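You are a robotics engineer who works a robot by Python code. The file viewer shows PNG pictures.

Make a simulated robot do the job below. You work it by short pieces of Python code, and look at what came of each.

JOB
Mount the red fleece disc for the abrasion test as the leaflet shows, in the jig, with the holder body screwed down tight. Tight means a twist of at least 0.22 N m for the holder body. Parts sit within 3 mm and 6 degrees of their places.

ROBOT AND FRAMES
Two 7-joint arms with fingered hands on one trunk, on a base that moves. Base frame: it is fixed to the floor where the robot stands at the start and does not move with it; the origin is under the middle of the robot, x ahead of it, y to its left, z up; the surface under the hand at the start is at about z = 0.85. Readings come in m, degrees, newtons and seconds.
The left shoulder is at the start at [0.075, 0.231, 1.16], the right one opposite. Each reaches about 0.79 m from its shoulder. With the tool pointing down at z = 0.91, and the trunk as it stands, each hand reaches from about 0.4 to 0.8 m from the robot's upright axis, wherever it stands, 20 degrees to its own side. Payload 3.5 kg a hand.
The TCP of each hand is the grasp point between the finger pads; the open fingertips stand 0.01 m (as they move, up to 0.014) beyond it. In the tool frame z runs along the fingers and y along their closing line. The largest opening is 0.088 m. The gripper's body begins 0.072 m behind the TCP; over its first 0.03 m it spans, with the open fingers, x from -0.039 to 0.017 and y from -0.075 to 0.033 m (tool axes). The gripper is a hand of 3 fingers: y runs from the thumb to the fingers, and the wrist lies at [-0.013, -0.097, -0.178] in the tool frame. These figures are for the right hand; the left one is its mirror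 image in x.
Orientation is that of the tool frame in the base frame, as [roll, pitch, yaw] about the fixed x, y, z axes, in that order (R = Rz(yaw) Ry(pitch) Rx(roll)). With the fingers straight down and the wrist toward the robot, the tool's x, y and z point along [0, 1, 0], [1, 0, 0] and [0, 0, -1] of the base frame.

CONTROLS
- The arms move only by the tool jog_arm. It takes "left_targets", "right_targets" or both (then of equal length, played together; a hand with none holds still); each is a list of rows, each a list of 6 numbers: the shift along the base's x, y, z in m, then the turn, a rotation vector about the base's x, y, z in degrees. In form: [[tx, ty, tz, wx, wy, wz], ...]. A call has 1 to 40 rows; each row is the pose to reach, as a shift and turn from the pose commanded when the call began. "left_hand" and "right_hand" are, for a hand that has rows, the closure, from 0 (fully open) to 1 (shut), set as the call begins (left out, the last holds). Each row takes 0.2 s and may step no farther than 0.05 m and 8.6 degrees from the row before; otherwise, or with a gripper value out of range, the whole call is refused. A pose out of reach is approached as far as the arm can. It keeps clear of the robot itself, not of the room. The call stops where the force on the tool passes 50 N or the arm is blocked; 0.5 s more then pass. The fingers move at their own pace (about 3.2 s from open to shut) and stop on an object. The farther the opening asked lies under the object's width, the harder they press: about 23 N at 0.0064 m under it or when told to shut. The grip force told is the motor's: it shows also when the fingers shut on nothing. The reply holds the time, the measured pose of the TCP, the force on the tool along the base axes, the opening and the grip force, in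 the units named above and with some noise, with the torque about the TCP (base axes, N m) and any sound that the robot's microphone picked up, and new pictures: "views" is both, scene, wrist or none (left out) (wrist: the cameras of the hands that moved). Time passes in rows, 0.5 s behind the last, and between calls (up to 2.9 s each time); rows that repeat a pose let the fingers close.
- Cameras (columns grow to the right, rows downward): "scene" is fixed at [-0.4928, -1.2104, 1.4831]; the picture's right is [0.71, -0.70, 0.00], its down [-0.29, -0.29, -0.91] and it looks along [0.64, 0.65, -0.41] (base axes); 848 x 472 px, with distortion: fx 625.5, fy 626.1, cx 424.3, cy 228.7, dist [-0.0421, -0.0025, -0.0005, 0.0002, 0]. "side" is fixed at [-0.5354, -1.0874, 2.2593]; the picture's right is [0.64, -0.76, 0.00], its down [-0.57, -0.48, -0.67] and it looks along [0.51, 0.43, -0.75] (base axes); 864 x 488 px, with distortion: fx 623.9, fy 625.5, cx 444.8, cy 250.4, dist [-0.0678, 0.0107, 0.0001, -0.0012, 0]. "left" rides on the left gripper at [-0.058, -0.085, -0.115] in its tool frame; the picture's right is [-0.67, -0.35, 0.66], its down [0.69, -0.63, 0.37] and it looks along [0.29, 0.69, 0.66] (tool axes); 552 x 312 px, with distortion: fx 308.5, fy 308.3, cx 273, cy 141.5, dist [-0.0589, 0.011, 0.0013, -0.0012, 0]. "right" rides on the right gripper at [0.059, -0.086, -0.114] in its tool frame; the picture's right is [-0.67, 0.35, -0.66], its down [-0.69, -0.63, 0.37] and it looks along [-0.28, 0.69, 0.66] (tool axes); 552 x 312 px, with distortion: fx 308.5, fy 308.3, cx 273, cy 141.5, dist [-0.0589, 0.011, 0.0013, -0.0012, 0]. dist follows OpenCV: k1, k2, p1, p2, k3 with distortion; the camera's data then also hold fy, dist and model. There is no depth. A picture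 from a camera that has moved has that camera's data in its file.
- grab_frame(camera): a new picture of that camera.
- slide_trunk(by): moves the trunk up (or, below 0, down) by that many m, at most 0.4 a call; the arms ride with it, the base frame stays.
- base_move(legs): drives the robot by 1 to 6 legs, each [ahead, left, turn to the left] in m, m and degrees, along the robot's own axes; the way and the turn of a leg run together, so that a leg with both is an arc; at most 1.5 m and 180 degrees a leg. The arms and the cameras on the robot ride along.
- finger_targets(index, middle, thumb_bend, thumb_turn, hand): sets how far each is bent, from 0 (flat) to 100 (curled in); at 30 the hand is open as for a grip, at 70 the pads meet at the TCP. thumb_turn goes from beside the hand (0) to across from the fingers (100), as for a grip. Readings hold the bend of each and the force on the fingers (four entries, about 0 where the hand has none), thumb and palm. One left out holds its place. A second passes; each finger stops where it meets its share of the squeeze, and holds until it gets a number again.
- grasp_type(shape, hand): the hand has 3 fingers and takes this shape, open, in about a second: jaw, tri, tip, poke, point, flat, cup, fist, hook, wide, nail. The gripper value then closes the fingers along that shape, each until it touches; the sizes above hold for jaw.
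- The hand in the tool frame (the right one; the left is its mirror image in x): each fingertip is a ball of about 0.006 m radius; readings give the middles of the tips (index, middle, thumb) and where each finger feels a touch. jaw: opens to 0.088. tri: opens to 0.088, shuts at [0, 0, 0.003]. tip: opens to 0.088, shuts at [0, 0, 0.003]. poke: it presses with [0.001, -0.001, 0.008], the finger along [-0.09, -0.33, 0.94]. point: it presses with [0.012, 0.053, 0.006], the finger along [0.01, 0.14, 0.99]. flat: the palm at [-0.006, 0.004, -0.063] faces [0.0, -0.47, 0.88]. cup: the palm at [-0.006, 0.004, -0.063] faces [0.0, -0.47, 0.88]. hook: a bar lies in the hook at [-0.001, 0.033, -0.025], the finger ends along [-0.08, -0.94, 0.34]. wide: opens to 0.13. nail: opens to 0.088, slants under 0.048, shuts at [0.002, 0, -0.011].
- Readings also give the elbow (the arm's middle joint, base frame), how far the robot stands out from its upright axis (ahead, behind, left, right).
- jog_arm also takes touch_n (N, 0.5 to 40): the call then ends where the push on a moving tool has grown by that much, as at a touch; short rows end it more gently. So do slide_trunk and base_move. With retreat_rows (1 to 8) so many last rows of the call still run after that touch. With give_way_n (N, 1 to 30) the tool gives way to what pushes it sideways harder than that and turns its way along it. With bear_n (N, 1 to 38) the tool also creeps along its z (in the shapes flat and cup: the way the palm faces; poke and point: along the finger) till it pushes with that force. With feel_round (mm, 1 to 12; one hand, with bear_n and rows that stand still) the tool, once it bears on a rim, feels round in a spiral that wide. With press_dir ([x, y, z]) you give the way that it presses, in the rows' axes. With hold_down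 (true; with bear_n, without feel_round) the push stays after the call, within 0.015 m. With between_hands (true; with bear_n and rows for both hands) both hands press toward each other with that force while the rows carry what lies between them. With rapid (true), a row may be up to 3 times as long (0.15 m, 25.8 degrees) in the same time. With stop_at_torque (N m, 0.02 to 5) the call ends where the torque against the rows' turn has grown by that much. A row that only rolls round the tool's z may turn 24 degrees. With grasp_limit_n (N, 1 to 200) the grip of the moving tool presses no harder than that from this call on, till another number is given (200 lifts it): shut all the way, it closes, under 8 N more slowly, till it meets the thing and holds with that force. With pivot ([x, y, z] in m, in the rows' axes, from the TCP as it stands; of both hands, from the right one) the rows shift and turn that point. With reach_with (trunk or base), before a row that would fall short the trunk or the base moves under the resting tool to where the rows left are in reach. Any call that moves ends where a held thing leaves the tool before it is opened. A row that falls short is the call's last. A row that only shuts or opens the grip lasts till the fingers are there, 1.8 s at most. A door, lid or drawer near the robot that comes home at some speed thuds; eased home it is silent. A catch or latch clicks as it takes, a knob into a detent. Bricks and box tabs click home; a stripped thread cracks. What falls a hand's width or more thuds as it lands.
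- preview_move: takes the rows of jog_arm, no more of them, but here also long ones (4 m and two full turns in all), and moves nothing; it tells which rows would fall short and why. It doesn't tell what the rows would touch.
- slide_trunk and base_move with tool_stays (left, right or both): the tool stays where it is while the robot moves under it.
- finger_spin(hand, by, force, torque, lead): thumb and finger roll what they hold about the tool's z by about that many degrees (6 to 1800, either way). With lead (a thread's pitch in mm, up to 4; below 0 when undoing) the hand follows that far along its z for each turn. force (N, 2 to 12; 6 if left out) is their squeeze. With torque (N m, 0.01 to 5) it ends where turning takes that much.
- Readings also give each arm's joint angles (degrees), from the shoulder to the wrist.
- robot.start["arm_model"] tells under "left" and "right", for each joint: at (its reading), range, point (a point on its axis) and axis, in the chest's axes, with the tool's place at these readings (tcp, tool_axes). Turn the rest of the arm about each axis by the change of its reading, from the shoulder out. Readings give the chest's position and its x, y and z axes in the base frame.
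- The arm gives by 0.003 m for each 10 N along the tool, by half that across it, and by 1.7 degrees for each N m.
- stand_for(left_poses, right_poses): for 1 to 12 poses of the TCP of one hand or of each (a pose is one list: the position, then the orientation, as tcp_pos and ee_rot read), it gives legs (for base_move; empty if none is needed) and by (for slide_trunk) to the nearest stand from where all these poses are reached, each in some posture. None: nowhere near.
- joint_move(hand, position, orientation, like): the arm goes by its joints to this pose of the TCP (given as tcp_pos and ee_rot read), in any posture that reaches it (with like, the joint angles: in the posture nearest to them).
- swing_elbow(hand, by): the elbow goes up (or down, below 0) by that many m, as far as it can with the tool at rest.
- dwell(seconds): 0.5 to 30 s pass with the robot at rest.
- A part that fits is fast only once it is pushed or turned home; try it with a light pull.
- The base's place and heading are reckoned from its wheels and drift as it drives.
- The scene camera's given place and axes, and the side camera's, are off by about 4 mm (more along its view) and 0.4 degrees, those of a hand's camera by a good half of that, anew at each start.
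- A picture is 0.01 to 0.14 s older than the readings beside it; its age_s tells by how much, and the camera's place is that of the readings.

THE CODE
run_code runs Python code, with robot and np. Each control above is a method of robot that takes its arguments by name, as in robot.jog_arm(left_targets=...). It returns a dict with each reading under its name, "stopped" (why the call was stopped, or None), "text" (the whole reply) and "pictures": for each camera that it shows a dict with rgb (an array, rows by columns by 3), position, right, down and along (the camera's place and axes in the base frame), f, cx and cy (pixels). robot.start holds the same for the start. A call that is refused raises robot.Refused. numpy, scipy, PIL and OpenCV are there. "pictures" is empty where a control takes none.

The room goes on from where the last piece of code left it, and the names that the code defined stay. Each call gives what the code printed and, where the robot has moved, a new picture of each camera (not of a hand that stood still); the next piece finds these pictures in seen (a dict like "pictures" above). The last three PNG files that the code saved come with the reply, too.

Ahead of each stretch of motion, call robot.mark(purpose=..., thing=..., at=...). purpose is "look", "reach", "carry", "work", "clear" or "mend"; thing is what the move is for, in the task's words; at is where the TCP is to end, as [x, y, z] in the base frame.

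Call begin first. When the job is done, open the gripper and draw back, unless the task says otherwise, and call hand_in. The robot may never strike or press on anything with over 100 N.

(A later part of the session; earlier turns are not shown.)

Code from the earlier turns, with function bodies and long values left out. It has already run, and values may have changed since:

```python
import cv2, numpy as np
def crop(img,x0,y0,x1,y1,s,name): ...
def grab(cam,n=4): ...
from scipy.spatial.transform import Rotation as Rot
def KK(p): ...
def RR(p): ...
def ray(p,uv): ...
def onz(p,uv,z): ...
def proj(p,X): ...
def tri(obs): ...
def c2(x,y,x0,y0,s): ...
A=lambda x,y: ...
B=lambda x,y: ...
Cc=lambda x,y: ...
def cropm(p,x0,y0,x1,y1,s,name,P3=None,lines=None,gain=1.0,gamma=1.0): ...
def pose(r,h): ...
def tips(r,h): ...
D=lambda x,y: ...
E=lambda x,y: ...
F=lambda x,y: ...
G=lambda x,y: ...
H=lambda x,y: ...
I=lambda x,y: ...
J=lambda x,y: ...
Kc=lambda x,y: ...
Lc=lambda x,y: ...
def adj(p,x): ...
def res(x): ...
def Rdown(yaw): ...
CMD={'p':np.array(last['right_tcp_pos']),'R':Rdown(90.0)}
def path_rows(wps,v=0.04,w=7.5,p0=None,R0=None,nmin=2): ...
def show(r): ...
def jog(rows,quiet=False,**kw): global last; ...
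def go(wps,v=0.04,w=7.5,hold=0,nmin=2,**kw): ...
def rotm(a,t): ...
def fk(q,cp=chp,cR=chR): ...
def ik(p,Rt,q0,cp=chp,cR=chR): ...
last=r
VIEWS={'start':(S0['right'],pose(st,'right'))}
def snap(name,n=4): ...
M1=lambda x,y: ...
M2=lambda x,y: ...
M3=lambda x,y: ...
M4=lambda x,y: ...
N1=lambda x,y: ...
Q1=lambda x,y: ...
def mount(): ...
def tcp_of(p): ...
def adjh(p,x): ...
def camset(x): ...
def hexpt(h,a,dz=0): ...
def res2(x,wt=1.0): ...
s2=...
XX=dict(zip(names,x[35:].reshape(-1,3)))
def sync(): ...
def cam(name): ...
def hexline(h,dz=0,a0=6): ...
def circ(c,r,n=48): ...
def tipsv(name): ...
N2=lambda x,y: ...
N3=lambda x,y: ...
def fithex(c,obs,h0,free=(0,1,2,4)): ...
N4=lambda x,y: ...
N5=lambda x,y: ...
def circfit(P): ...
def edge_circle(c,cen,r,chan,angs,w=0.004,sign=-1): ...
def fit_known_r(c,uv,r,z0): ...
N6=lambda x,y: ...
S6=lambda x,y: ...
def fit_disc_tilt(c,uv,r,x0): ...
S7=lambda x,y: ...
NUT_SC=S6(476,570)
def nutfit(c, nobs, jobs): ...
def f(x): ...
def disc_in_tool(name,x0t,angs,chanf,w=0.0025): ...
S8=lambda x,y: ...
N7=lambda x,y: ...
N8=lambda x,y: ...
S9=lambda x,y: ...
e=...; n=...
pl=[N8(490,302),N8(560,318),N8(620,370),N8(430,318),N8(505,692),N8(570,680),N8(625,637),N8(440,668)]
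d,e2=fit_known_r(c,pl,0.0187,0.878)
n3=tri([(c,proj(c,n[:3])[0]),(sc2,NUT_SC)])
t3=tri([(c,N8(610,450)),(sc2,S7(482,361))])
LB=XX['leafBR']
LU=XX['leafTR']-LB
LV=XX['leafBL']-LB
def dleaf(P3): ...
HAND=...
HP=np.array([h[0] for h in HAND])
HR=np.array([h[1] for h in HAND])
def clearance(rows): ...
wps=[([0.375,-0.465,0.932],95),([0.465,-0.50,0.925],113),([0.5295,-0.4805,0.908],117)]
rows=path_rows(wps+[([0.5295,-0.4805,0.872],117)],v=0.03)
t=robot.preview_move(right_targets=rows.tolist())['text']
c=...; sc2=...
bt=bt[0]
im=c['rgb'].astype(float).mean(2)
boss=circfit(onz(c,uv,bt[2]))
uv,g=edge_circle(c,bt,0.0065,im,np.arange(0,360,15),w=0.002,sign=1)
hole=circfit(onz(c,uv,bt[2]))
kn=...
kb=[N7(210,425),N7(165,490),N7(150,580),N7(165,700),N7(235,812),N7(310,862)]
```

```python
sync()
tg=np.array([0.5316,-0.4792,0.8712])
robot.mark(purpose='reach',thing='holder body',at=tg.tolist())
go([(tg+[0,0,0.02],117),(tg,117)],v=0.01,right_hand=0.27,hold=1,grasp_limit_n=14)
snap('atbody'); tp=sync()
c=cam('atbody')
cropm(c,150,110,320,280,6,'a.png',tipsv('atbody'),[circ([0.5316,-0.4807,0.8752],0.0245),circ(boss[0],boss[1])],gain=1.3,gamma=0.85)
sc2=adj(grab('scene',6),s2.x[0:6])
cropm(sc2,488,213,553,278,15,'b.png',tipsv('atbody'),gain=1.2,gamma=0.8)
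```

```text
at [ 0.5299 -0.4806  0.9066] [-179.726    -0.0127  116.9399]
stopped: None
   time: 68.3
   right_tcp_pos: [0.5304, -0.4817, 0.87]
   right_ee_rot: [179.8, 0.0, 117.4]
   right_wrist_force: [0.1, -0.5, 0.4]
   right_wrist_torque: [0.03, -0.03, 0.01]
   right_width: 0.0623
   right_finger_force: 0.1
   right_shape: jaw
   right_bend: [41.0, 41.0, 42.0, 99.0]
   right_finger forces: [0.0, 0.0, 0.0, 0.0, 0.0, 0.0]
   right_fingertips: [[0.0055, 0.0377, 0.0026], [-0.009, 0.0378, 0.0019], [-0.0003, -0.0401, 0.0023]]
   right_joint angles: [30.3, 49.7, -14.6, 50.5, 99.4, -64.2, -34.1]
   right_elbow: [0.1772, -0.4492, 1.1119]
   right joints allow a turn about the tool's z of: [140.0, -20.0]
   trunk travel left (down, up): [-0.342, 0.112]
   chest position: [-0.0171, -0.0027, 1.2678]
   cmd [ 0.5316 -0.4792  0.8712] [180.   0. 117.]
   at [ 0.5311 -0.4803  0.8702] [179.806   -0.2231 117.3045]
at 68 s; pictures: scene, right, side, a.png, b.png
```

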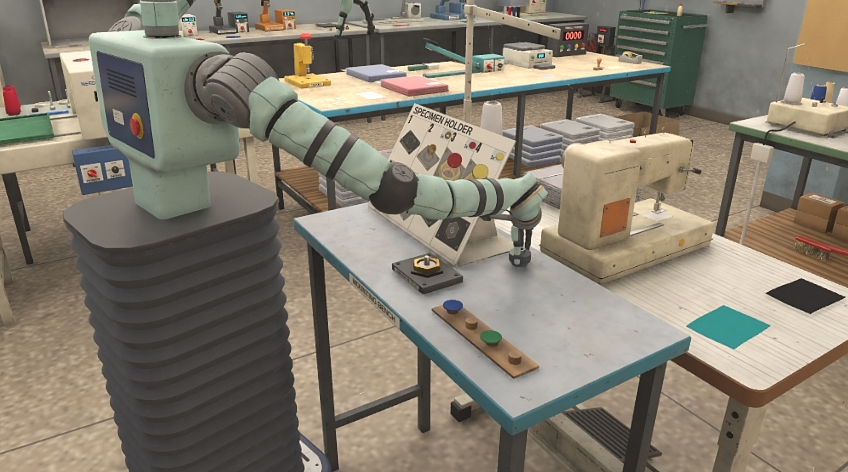

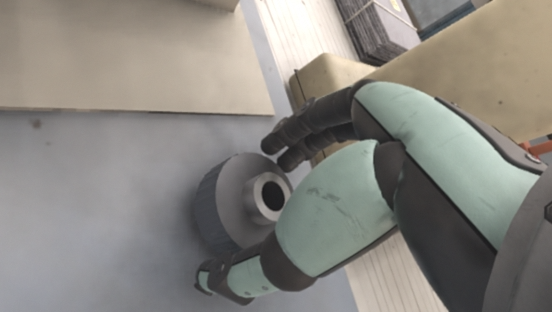

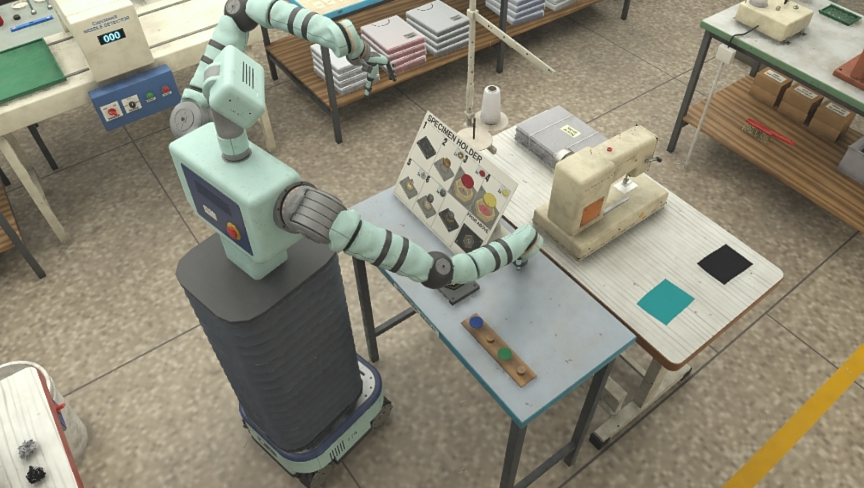

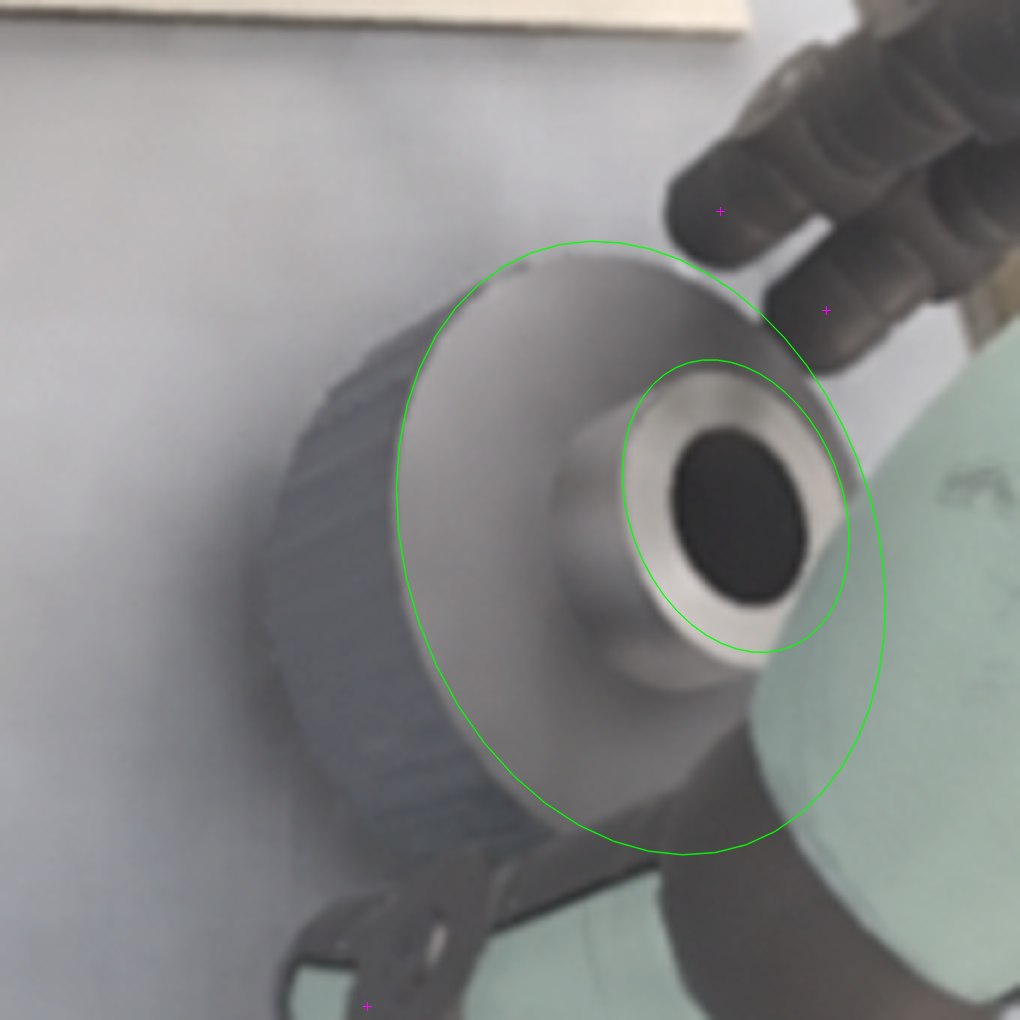

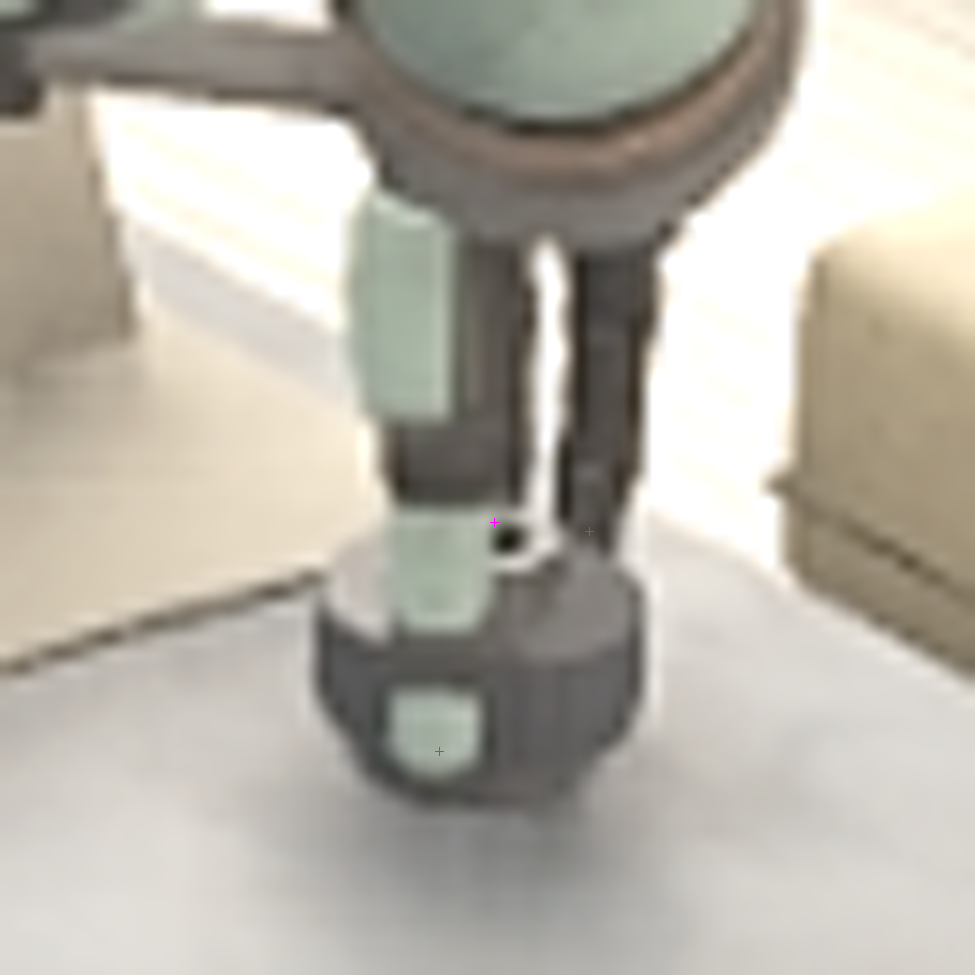

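```python
robot.mark(purpose='reach',thing='holder body',at=[0.531,-0.480,0.870])
jog([[0,0,0,0,0,0]]*5,right_hand=1.0,grasp_limit_n=14)
snap('gripbody'); tp=sync()
c=cam('gripbody')
def boss_fit(name,guess,angs_h=np.arange(0,360,15)):
    c=cam(name); im=c['rgb'].astype(float).mean(2); x=np.array(guess)
    for w in (0.003,0.0015):
        uv,g=edge_circle(c,x,0.0069,im,angs_h,w=w,sign=1); k=g>0.5*np.median(g)
        x=circfit(onz(c,uv[k],guess[2]))[0]
    return x,circfit(onz(c,uv[k],guess[2]))[1:]
bx,info=boss_fit('gripbody',boss[0]); BT=CMD['R'].inv().apply(bx-tp); print(bx,info,'in tool',BT)
cropm(c,150,110,320,280,6,'a.png',tipsv('gripbody'),[circ(bx-[0,0,0.009],0.0245),circ(bx,0.0069)],gain=1.3,gamma=0.85)
for y in (117,150,170):
    wps=[([tp[0],tp[1],0.895],117),([0.465,-0.50,0.93],117+(y-117)*0.25),([0.37,-0.46,0.938],117+(y-117)*0.7),([0.339,-0.378,0.93],y),([0.339,-0.378,0.90],y)]
    rows=path_rows(wps,v=0.028); print(y,clearance(rows),robot.preview_move(right_targets=rows.tolist())['text'].split('\n')[0])
```

```text
stopped: None
   time: 70.7
   right_tcp_pos: [0.5304, -0.4817, 0.8702]
   right_ee_rot: [179.8, 0.0, 117.4]
   right_wrist_force: [1.3, -0.1, 1.2]
   right_mean force: [0.12, -0.04, -0.05]
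   right_wrist_torque: [-0.02, 0.01, -0.02]
   right_width: 0.0379
   right_finger_force: 13.9
   right_shape: jaw
   right_bend: [53.0, 54.0, 52.0, 100.0]
   right_finger forces: [8.9, 5.1, 0.0, 0.1, 13.3, 0.0]
   right_fingertips: [[0.0049, 0.0243, 0.0029], [-0.0107, 0.0234, 0.0027], [0.0002, -0.0294, 0.0027]]
   right_touch: [[0.0044, 0.0206, 0.003], [-0.008, 0.0204, 0.0024], [0.0009, -0.0248, 0.003]]
   right_joint angles: [30.3, 49.7, -14.7, 50.5, 99.4, -64.3, -34.1]
   right_elbow: [0.1772, -0.4492, 1.1119]
   right joints allow a turn about the tool's z of: [140.0, -20.0]
   trunk travel left (down, up): [-0.342, 0.112]
   chest position: [-0.0171, -0.0027, 1.2678]
   cmd [ 0.5311 -0.4803  0.8702] [179.806   -0.2231 117.3045]
   at [ 0.5311 -0.4804  0.8704] [179.8203  -0.2216 117.3042]
[ 0.5316 -0.482   0.8842] (np.float64(0.006953452082432639), np.float64(6.569740533401188e-05)) in tool [-0.0015 -0.0003 -0.0138]
117 [0.048 0.047 0.038 0.052 0.093 0.044 0.049 0.074 0.048] every row is in reach
150 [0.044 0.047 0.032 0.042 0.094 0.043 0.049 0.074 0.048] every row is in reach
170 [0.042 0.045 0.031 0.038 0.084 0.043 0.049 0.074 0.048] every row is in reach
at 71 s; pictures: scene, right, side, a.png
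```

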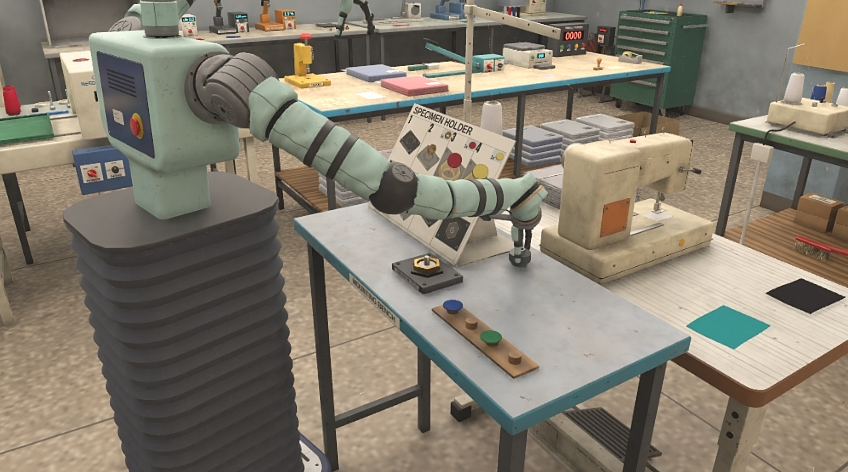

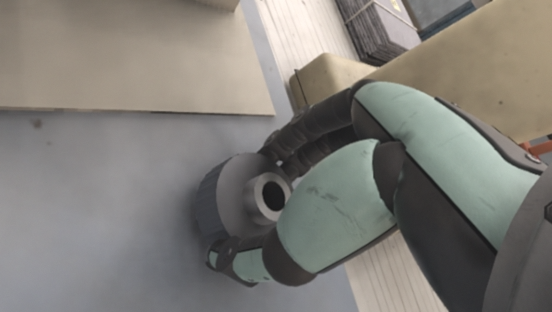

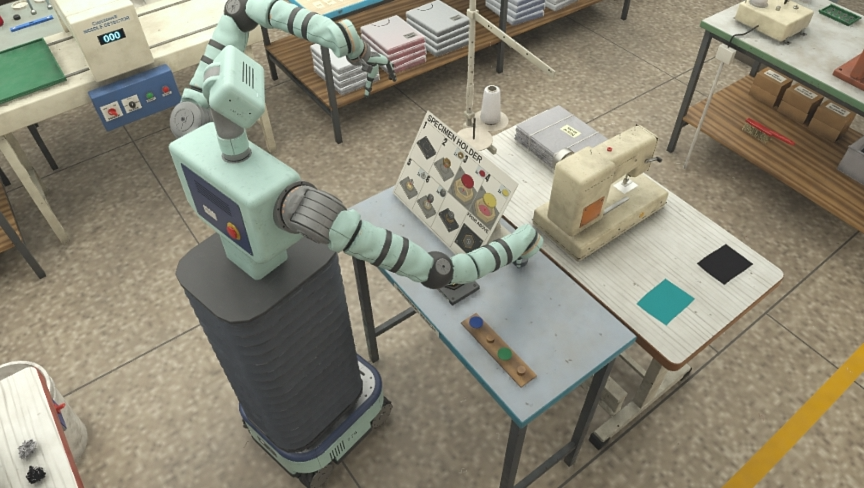

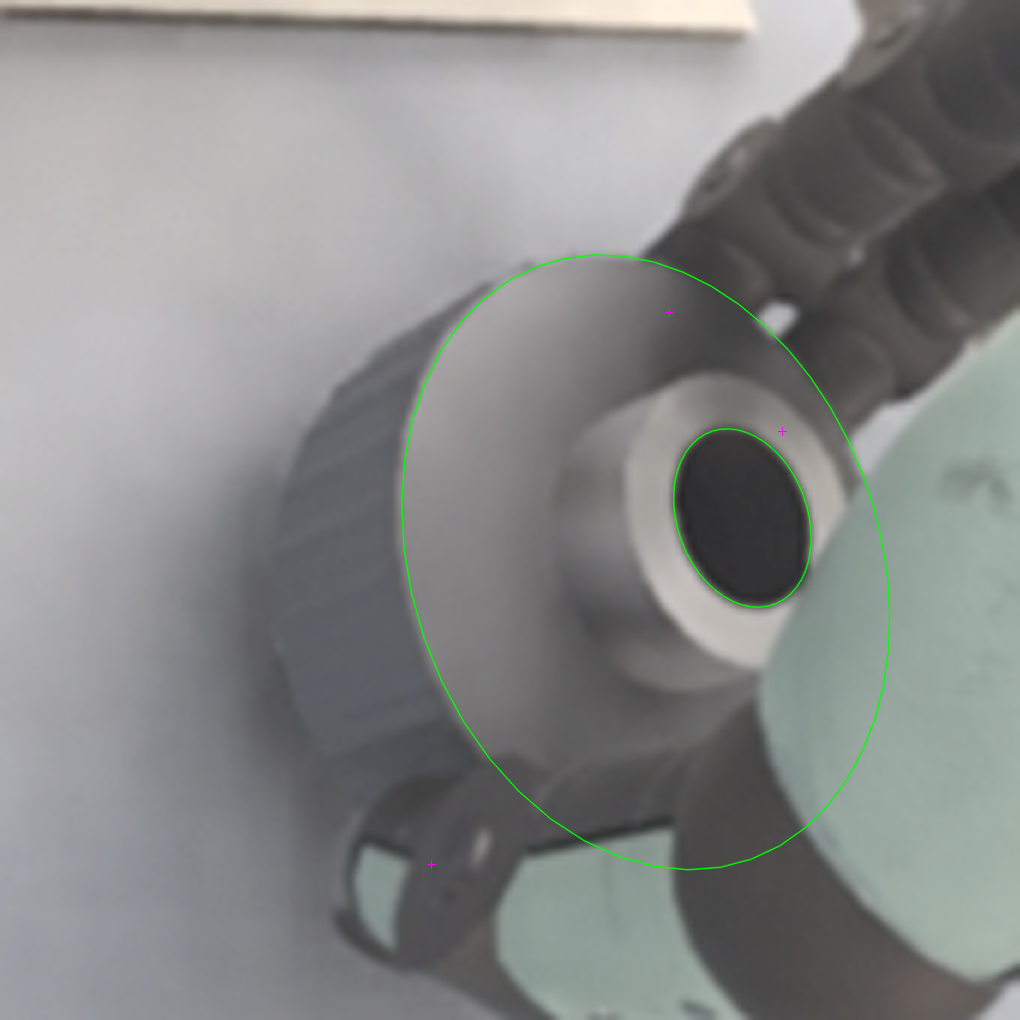

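```python
cp=np.array(last['chest position']);cR=np.array(last['chest axes']).T
q0=np.array([-14.5,50.3,-5.9,124.4,42.7,-76.1,64.5])
for sg,N in ((1,16),(-1,10)):
    q=q0.copy()
    for k in range(1,N+1):
        y=77+sg*10*k; q,e=ik(np.array([0.339,-0.378,0.90]),Rdown(y),q,cp,cR)
        if k%2==0: print(y,np.round(q),np.round(fk(q,cp,cR)[2][3],2),round(e,1),np.round((dleaf(np.array([0.339,-0.378,0.90])+Rdown(y).apply(HP))-HR).min(),3))
for y in (170,190,205):
    wps=[([tp[0],tp[1],0.895],117),([0.465,-0.50,0.93],117+(y-117)*0.25),([0.37,-0.46,0.938],117+(y-117)*0.7),([0.339,-0.378,0.93],y),([0.339,-0.378,0.90],y)]
    rows=list(path_rows(wps,v=0.035))
    for yy in np.arange(y-20,-1,-20): rows.append(np.r_[rows[-1][:3],(Rdown(yy)*CMD['R'].inv()).as_rotvec(degrees=True)])
    print(y,len(rows),yy,robot.preview_move(right_targets=np.array(rows).tolist())['text'].split('\n')[0])
```

```text
97 [-15.  61.  -7. 121.  55. -58.  40.] [-0.02 -0.5   1.12] 0.0 0.043
117 [-13.  70. -11. 115.  76. -46.   8.] [-0.   -0.52  1.16] 0.0 0.047
137 [ -9.  70. -11. 108. 101. -53. -26.] [ 0.01 -0.52  1.16] 0.0 0.054
157 [ -2.  68. -13. 101. 117. -69. -46.] [ 0.04 -0.52  1.14] 0.0 0.064
177 [  6.  66. -17.  94. 127. -87. -58.] [ 0.07 -0.51  1.14] 0.0 0.076
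197 [  15.   64.  -23.   89.  134. -103.  -67.] [ 0.1  -0.5   1.14] 0.0 0.067
217 [  22.   62.  -29.   85.  139. -117.  -74.] [ 0.13 -0.49  1.14] 0.0 0.055
237 [  29.   62.  -37.   84.  142. -128.  -82.] [ 0.16 -0.49  1.14] 0.0 0.035
57 [-11.  39.  -5. 126.  38. -98.  84.] [-0.02 -0.43  1.03] 0.0 0.045
37 [  -7.   25.   -2.  125.   32. -118.   99.] [ 0.   -0.37  0.99] 0.0 0.053
17 [  -1.   11.    3.  121.   23. -131.  110.] [ 0.03 -0.3   0.97] 0.0 0.064
-3 [   6.   -2.   10.  115.   12. -139.  121.] [ 0.07 -0.24  0.97] 0.0 0.076
-23 [  15.  -11.   21.  108.    1. -143.  132.] [ 0.11 -0.19  0.98] 0.0 0.051
170 20 10 every row is in reach
190 23 10 every row is in reach
205 26 5 every row is in reach
at 71 s; pictures: scene, side
```

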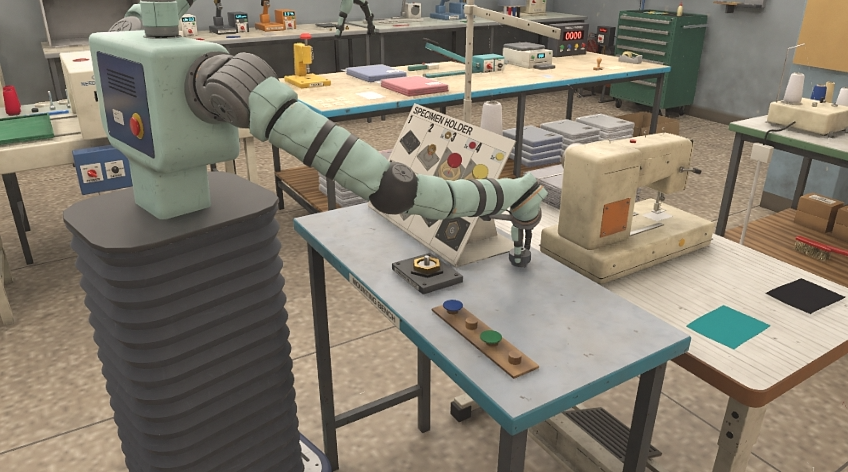

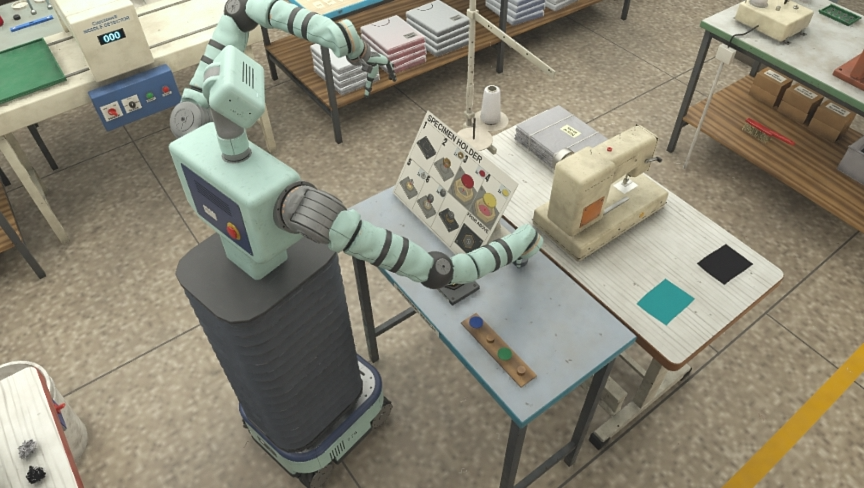

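```python
tp=sync()
BOFF=np.array([-0.001,-0.0017,0])
AXIS=np.array([0.3395,-0.3785,0.0])
tgt=AXIS-Rdown(200).apply(BOFF); tgt[2]=0.926
wps=[([tp[0],tp[1],0.895],117),([0.465,-0.503,0.93],135),([0.372,-0.462,0.94],175),([tgt[0]+0.001,tgt[1]-0.004,0.937],199),(tgt,200)]
rows=path_rows(wps,v=0.026,w=7); print(len(rows),clearance(rows))
t=robot.preview_move(right_targets=rows.tolist())['text']; print(t)
if 'every row' in t:
    robot.mark(purpose='carry',thing='holder body',at=[tgt[0],tgt[1],0.90])
    go(wps,v=0.026,w=7,hold=1)
    snap('bodyover'); sync()
    c=cam('bodyover')
    cropm(c,130,130,310,300,6,'a.png',None,gain=1.4,gamma=0.8)
    sc2=adj(grab('scene',6),s2.x[0:6])
    cropm(sc2,400,228,455,280,19,'b.png',gain=1.3,gamma=0.8)
    sd2=adj(grab('side',6),s2.x[6:12]); cropm(sd2,432,250,474,296,22,'c.png',gain=1.3,gamma=0.8)
```

```text
at [ 0.5311 -0.4804  0.8704] [179.8203  -0.2216 117.3042]
16 [0.046 0.045 0.032 0.038 0.078 0.044 0.049 0.074 0.048]
every row is in reach
right fingertips at the last pose, as now bent (base frame): [[0.324, -0.356, 0.923], [0.339, -0.352, 0.924], [0.347, -0.404, 0.924]]
stopped: None
   time: 74.4
   right_tcp_pos: [0.339, -0.3782, 0.926]
   right_ee_rot: [-179.9, 0.5, -160.0]
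   right_wrist_force: [-0.3, -0.2, -1.6]
   right_wrist_torque: [-0.02, 0.04, -0.02]
   right_width: 0.0382
   right_finger_force: 14.1
   right_shape: jaw
   right_bend: [54.0, 54.0, 50.0, 100.0]
   right_finger forces: [9.3, 4.5, 0.1, 0.0, 13.6, 0.1]
   right_fingertips: [[0.0049, 0.0243, 0.0029], [-0.0089, 0.0227, 0.0026], [0.0002, -0.0294, 0.0027]]
   right_touch: [[0.0057, 0.0212, 0.003], [-0.008, 0.021, 0.0023], [0.0, -0.0249, 0.0033]]
   right_joint angles: [12.8, 62.7, -15.3, 92.3, 136.6, -112.5, -60.7]
   right_elbow: [0.0953, -0.499, 1.1321]
   right joints allow a turn about the tool's z of: [220.0, -160.0]
   trunk travel left (down, up): [-0.342, 0.112]
   chest position: [-0.0176, -0.003, 1.2678]
   cmd [ 0.338  -0.3772  0.926 ] [-180.    0. -160.]
   at [ 0.3391 -0.3772  0.9261] [-179.9082    0.4148 -160.0322]
at 74 s; pictures: scene, right, side, a.png, b.png, c.png
```

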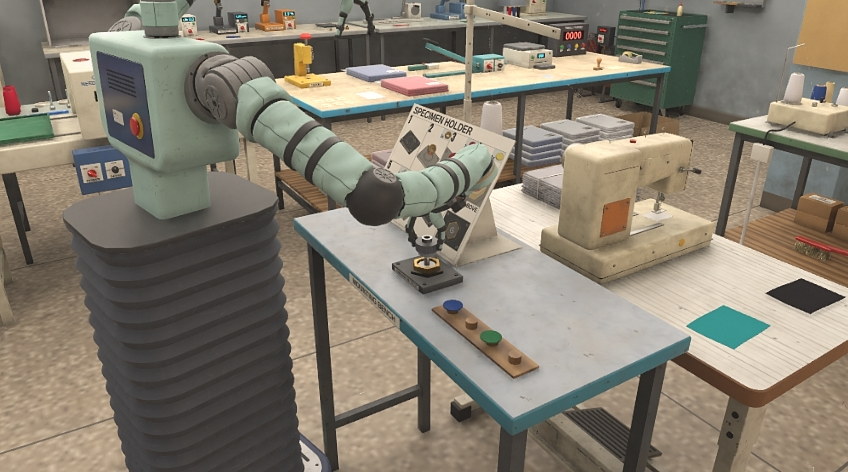

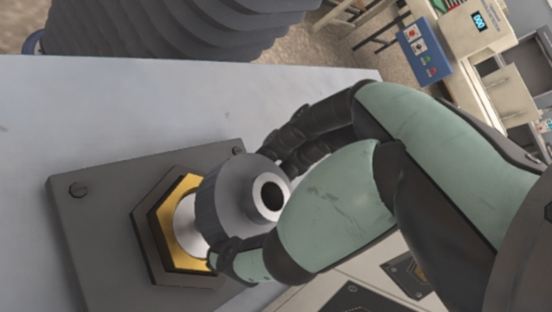

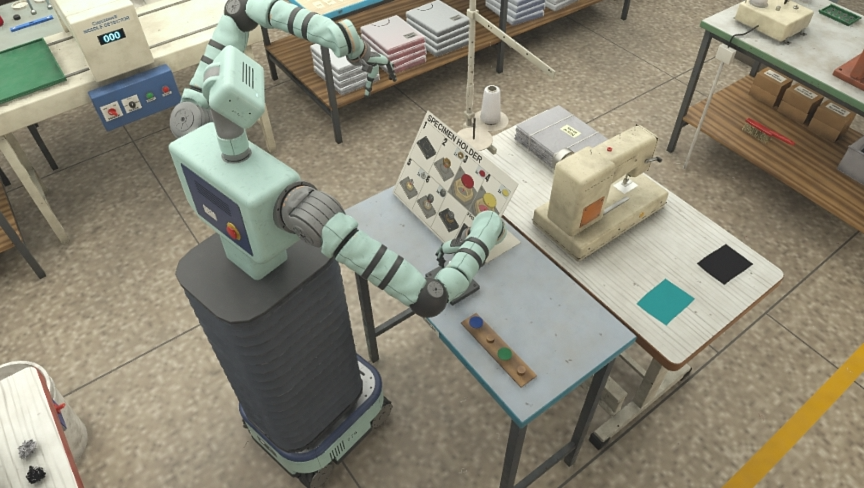

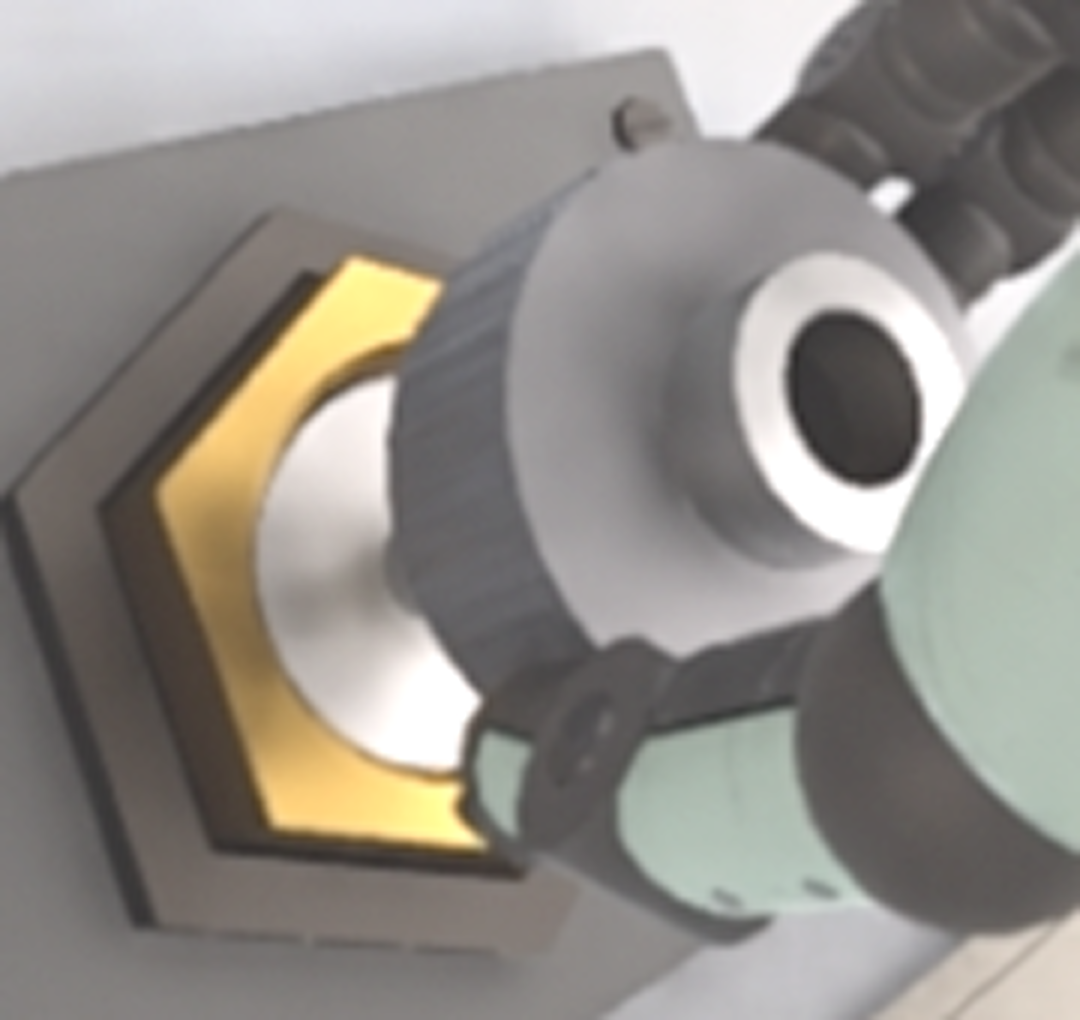

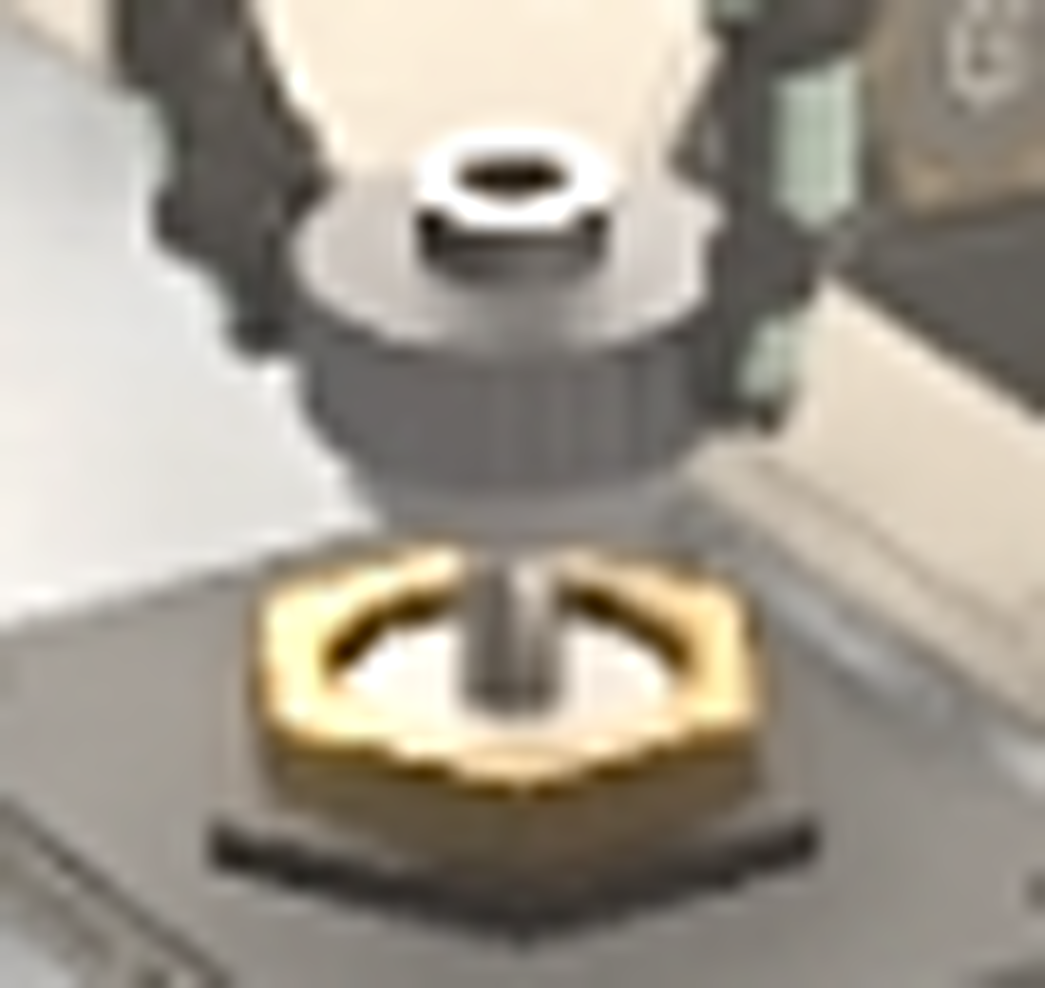

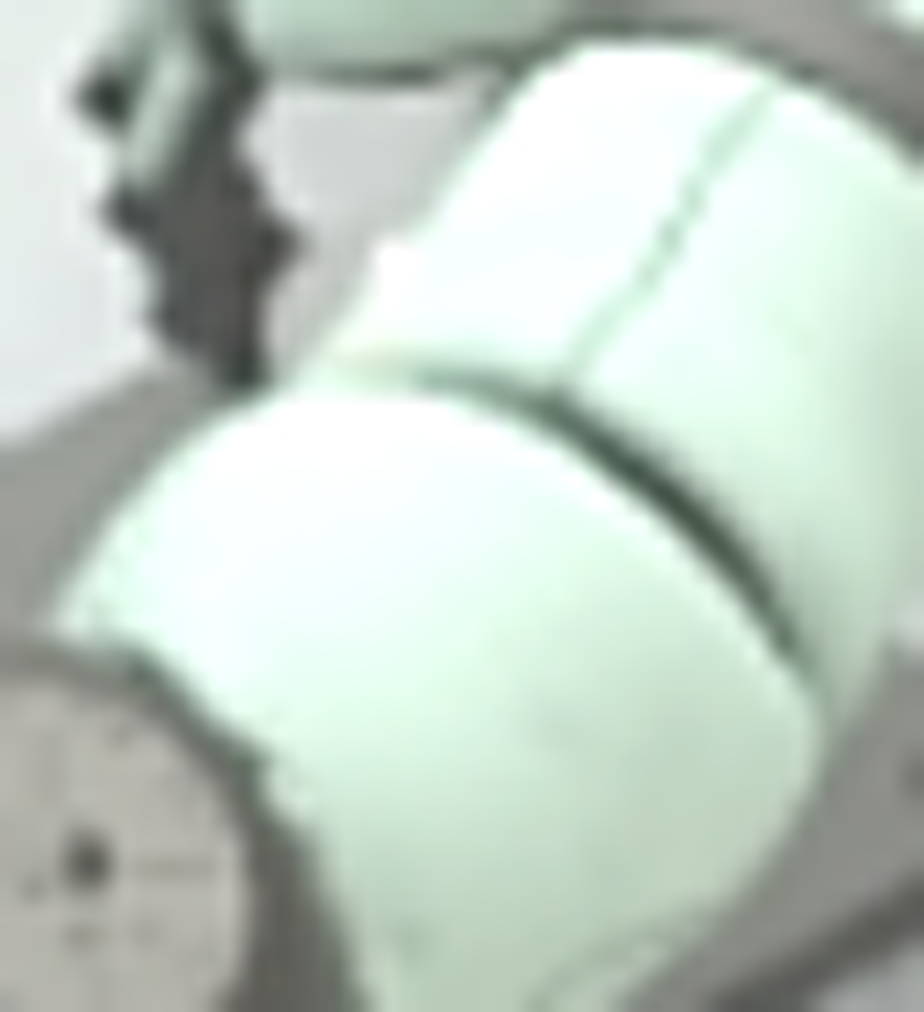

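```python
N9=lambda x,y:c2(x,y,130,130,6); S10=lambda x,y:c2(x,y,400,228,19)
tp,tR=tcp_of(VIEWS['bodyover'][0])
n,e=nutfit(c,[(N9(353,254),167),(N9(156,493),227),(N9(273,829),287)],[(N9(277,205),167),(N9(15,495),227),(N9(156,925),287),(N9(540,956),347)]); print(n,e)
bx,info=boss_fit('bodyover',tp+tR@BT); print('boss',bx,info,bx-n[:3])
n3=tri([(c,proj(c,n[:3])[0]),(sc2,NUT_SC)]); b3=tri([(c,proj(c,bx)[0]),(sc2,S10(513,176))]); print(n3,b3,'offset',b3[0]-n3[0])
bx2=onz(c,proj(c,bx),bx[2]+0.002)[0]; print('if 48mm',bx2-n[:3])
B_=b3[0]
cropm(sc2,400,228,455,280,19,'b.png',None,[circ(B_,0.011),circ(B_-[0,0,0.009],0.024),circ(B_-[0,0,0.027],0.024),circ(B_-[0,0,0.035],0.0185),hexline(np.r_[n3[0],0.0302,0.3],0,47)],gain=1.3,gamma=0.8)
```

```text
[ 0.3406 -0.3782  0.8821  0.6518] 0.5714832582379644
boss [ 0.3402 -0.3777  0.94  ] (np.float64(0.006947113230864549), np.float64(5.749959673569452e-05)) [-0.0005  0.0005  0.0579]
(array([ 0.3412, -0.3761,  0.8787]), array([0., 0.])) (array([ 0.3402, -0.3775,  0.9397]), array([0., 0.])) offset [-0.001  -0.0014  0.061 ]
if 48mm [-0.001  -0.0014  0.0599]
at 74 s; pictures: b.png
```

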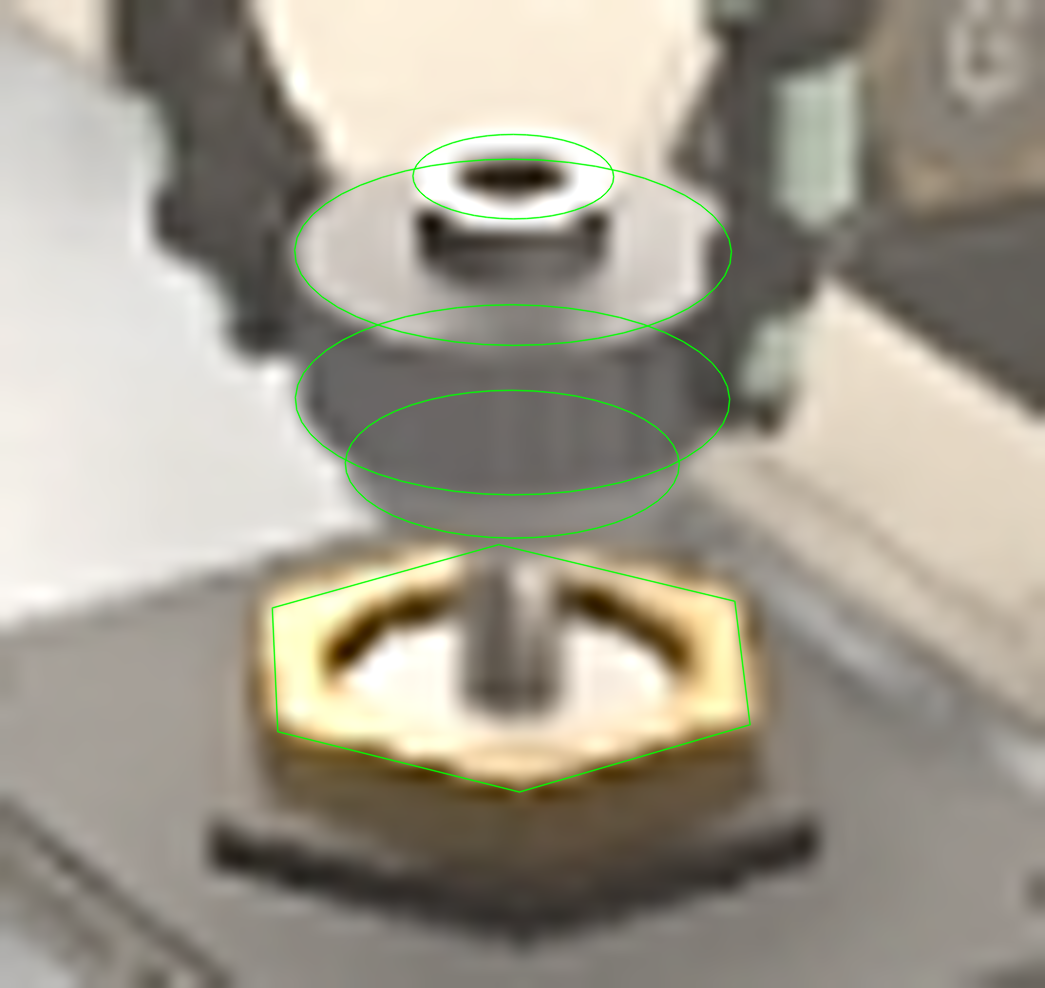

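```python
tp=sync()
t2=tp+[0.001,0.001,0]
robot.mark(purpose='carry',thing='holder body',at=[t2[0],t2[1],0.899])
go([(t2+[0,0,-0.006],200),(t2+[0,0,-0.031],200)],v=0.003,touch_n=4)
snap('bodyon'); sync()
c=cam('bodyon')
cropm(c,130,110,330,300,5,'a.png',None,gain=1.4,gamma=0.8)
sc2=adj(grab('scene',6),s2.x[0:6])
cropm(sc2,400,228,455,280,19,'b.png',gain=1.3,gamma=0.8)
```

```text
at [ 0.3391 -0.3772  0.9261] [-179.9082    0.4148 -160.0322]
stopped: stopped in row 11 (right hand): the force on the tool changed by as much as was asked; the commanded pose now lies on the row's line, as far along as the tool got
   time: 77.1
   right_tcp_pos: [0.3365, -0.3764, 0.9031]
   right_ee_rot: [179.7, -0.3, -159.9]
   right_wrist_force: [0.8, -1.4, -0.2]
   right_wrist_torque: [0.01, -0.01, 0.04]
   right_width: 0.038
   right_finger_force: 14.1
   right_shape: jaw
   right_bend: [54.0, 54.0, 52.0, 100.0]
   right_finger forces: [9.0, 3.9, 0.1, 0.1, 14.4, 0.0]
   right_fingertips: [[0.0049, 0.0243, 0.0029], [-0.0091, 0.0231, 0.0025], [0.0002, -0.0294, 0.0027]]
   right_touch: [[0.0056, 0.0205, 0.0026], [-0.008, 0.0205, 0.0029], [0.0013, -0.0253, 0.0018]]
   right_joint angles: [13.3, 59.8, -16.8, 88.9, 133.9, -112.2, -62.8]
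   right_elbow: [0.0979, -0.4921, 1.1178]
   right joints allow a turn about the tool's z of: [210.0, -160.0]
   trunk travel left (down, up): [-0.343, 0.112]
   chest position: [-0.0174, -0.003, 1.2678]
   stopped in row 11 (right hand): the force on the tool changed by as much as was asked; the commanded pose now lies on the row's line, as far along as the tool got
   cmd [ 0.3365 -0.3764  0.9031] [ 179.7   -0.3 -159.9]
   at [ 0.3403 -0.3762  0.9019] [ 179.7592   -0.3079 -160.0785]
at 77 s; pictures: scene, right, side, a.png, b.png
```

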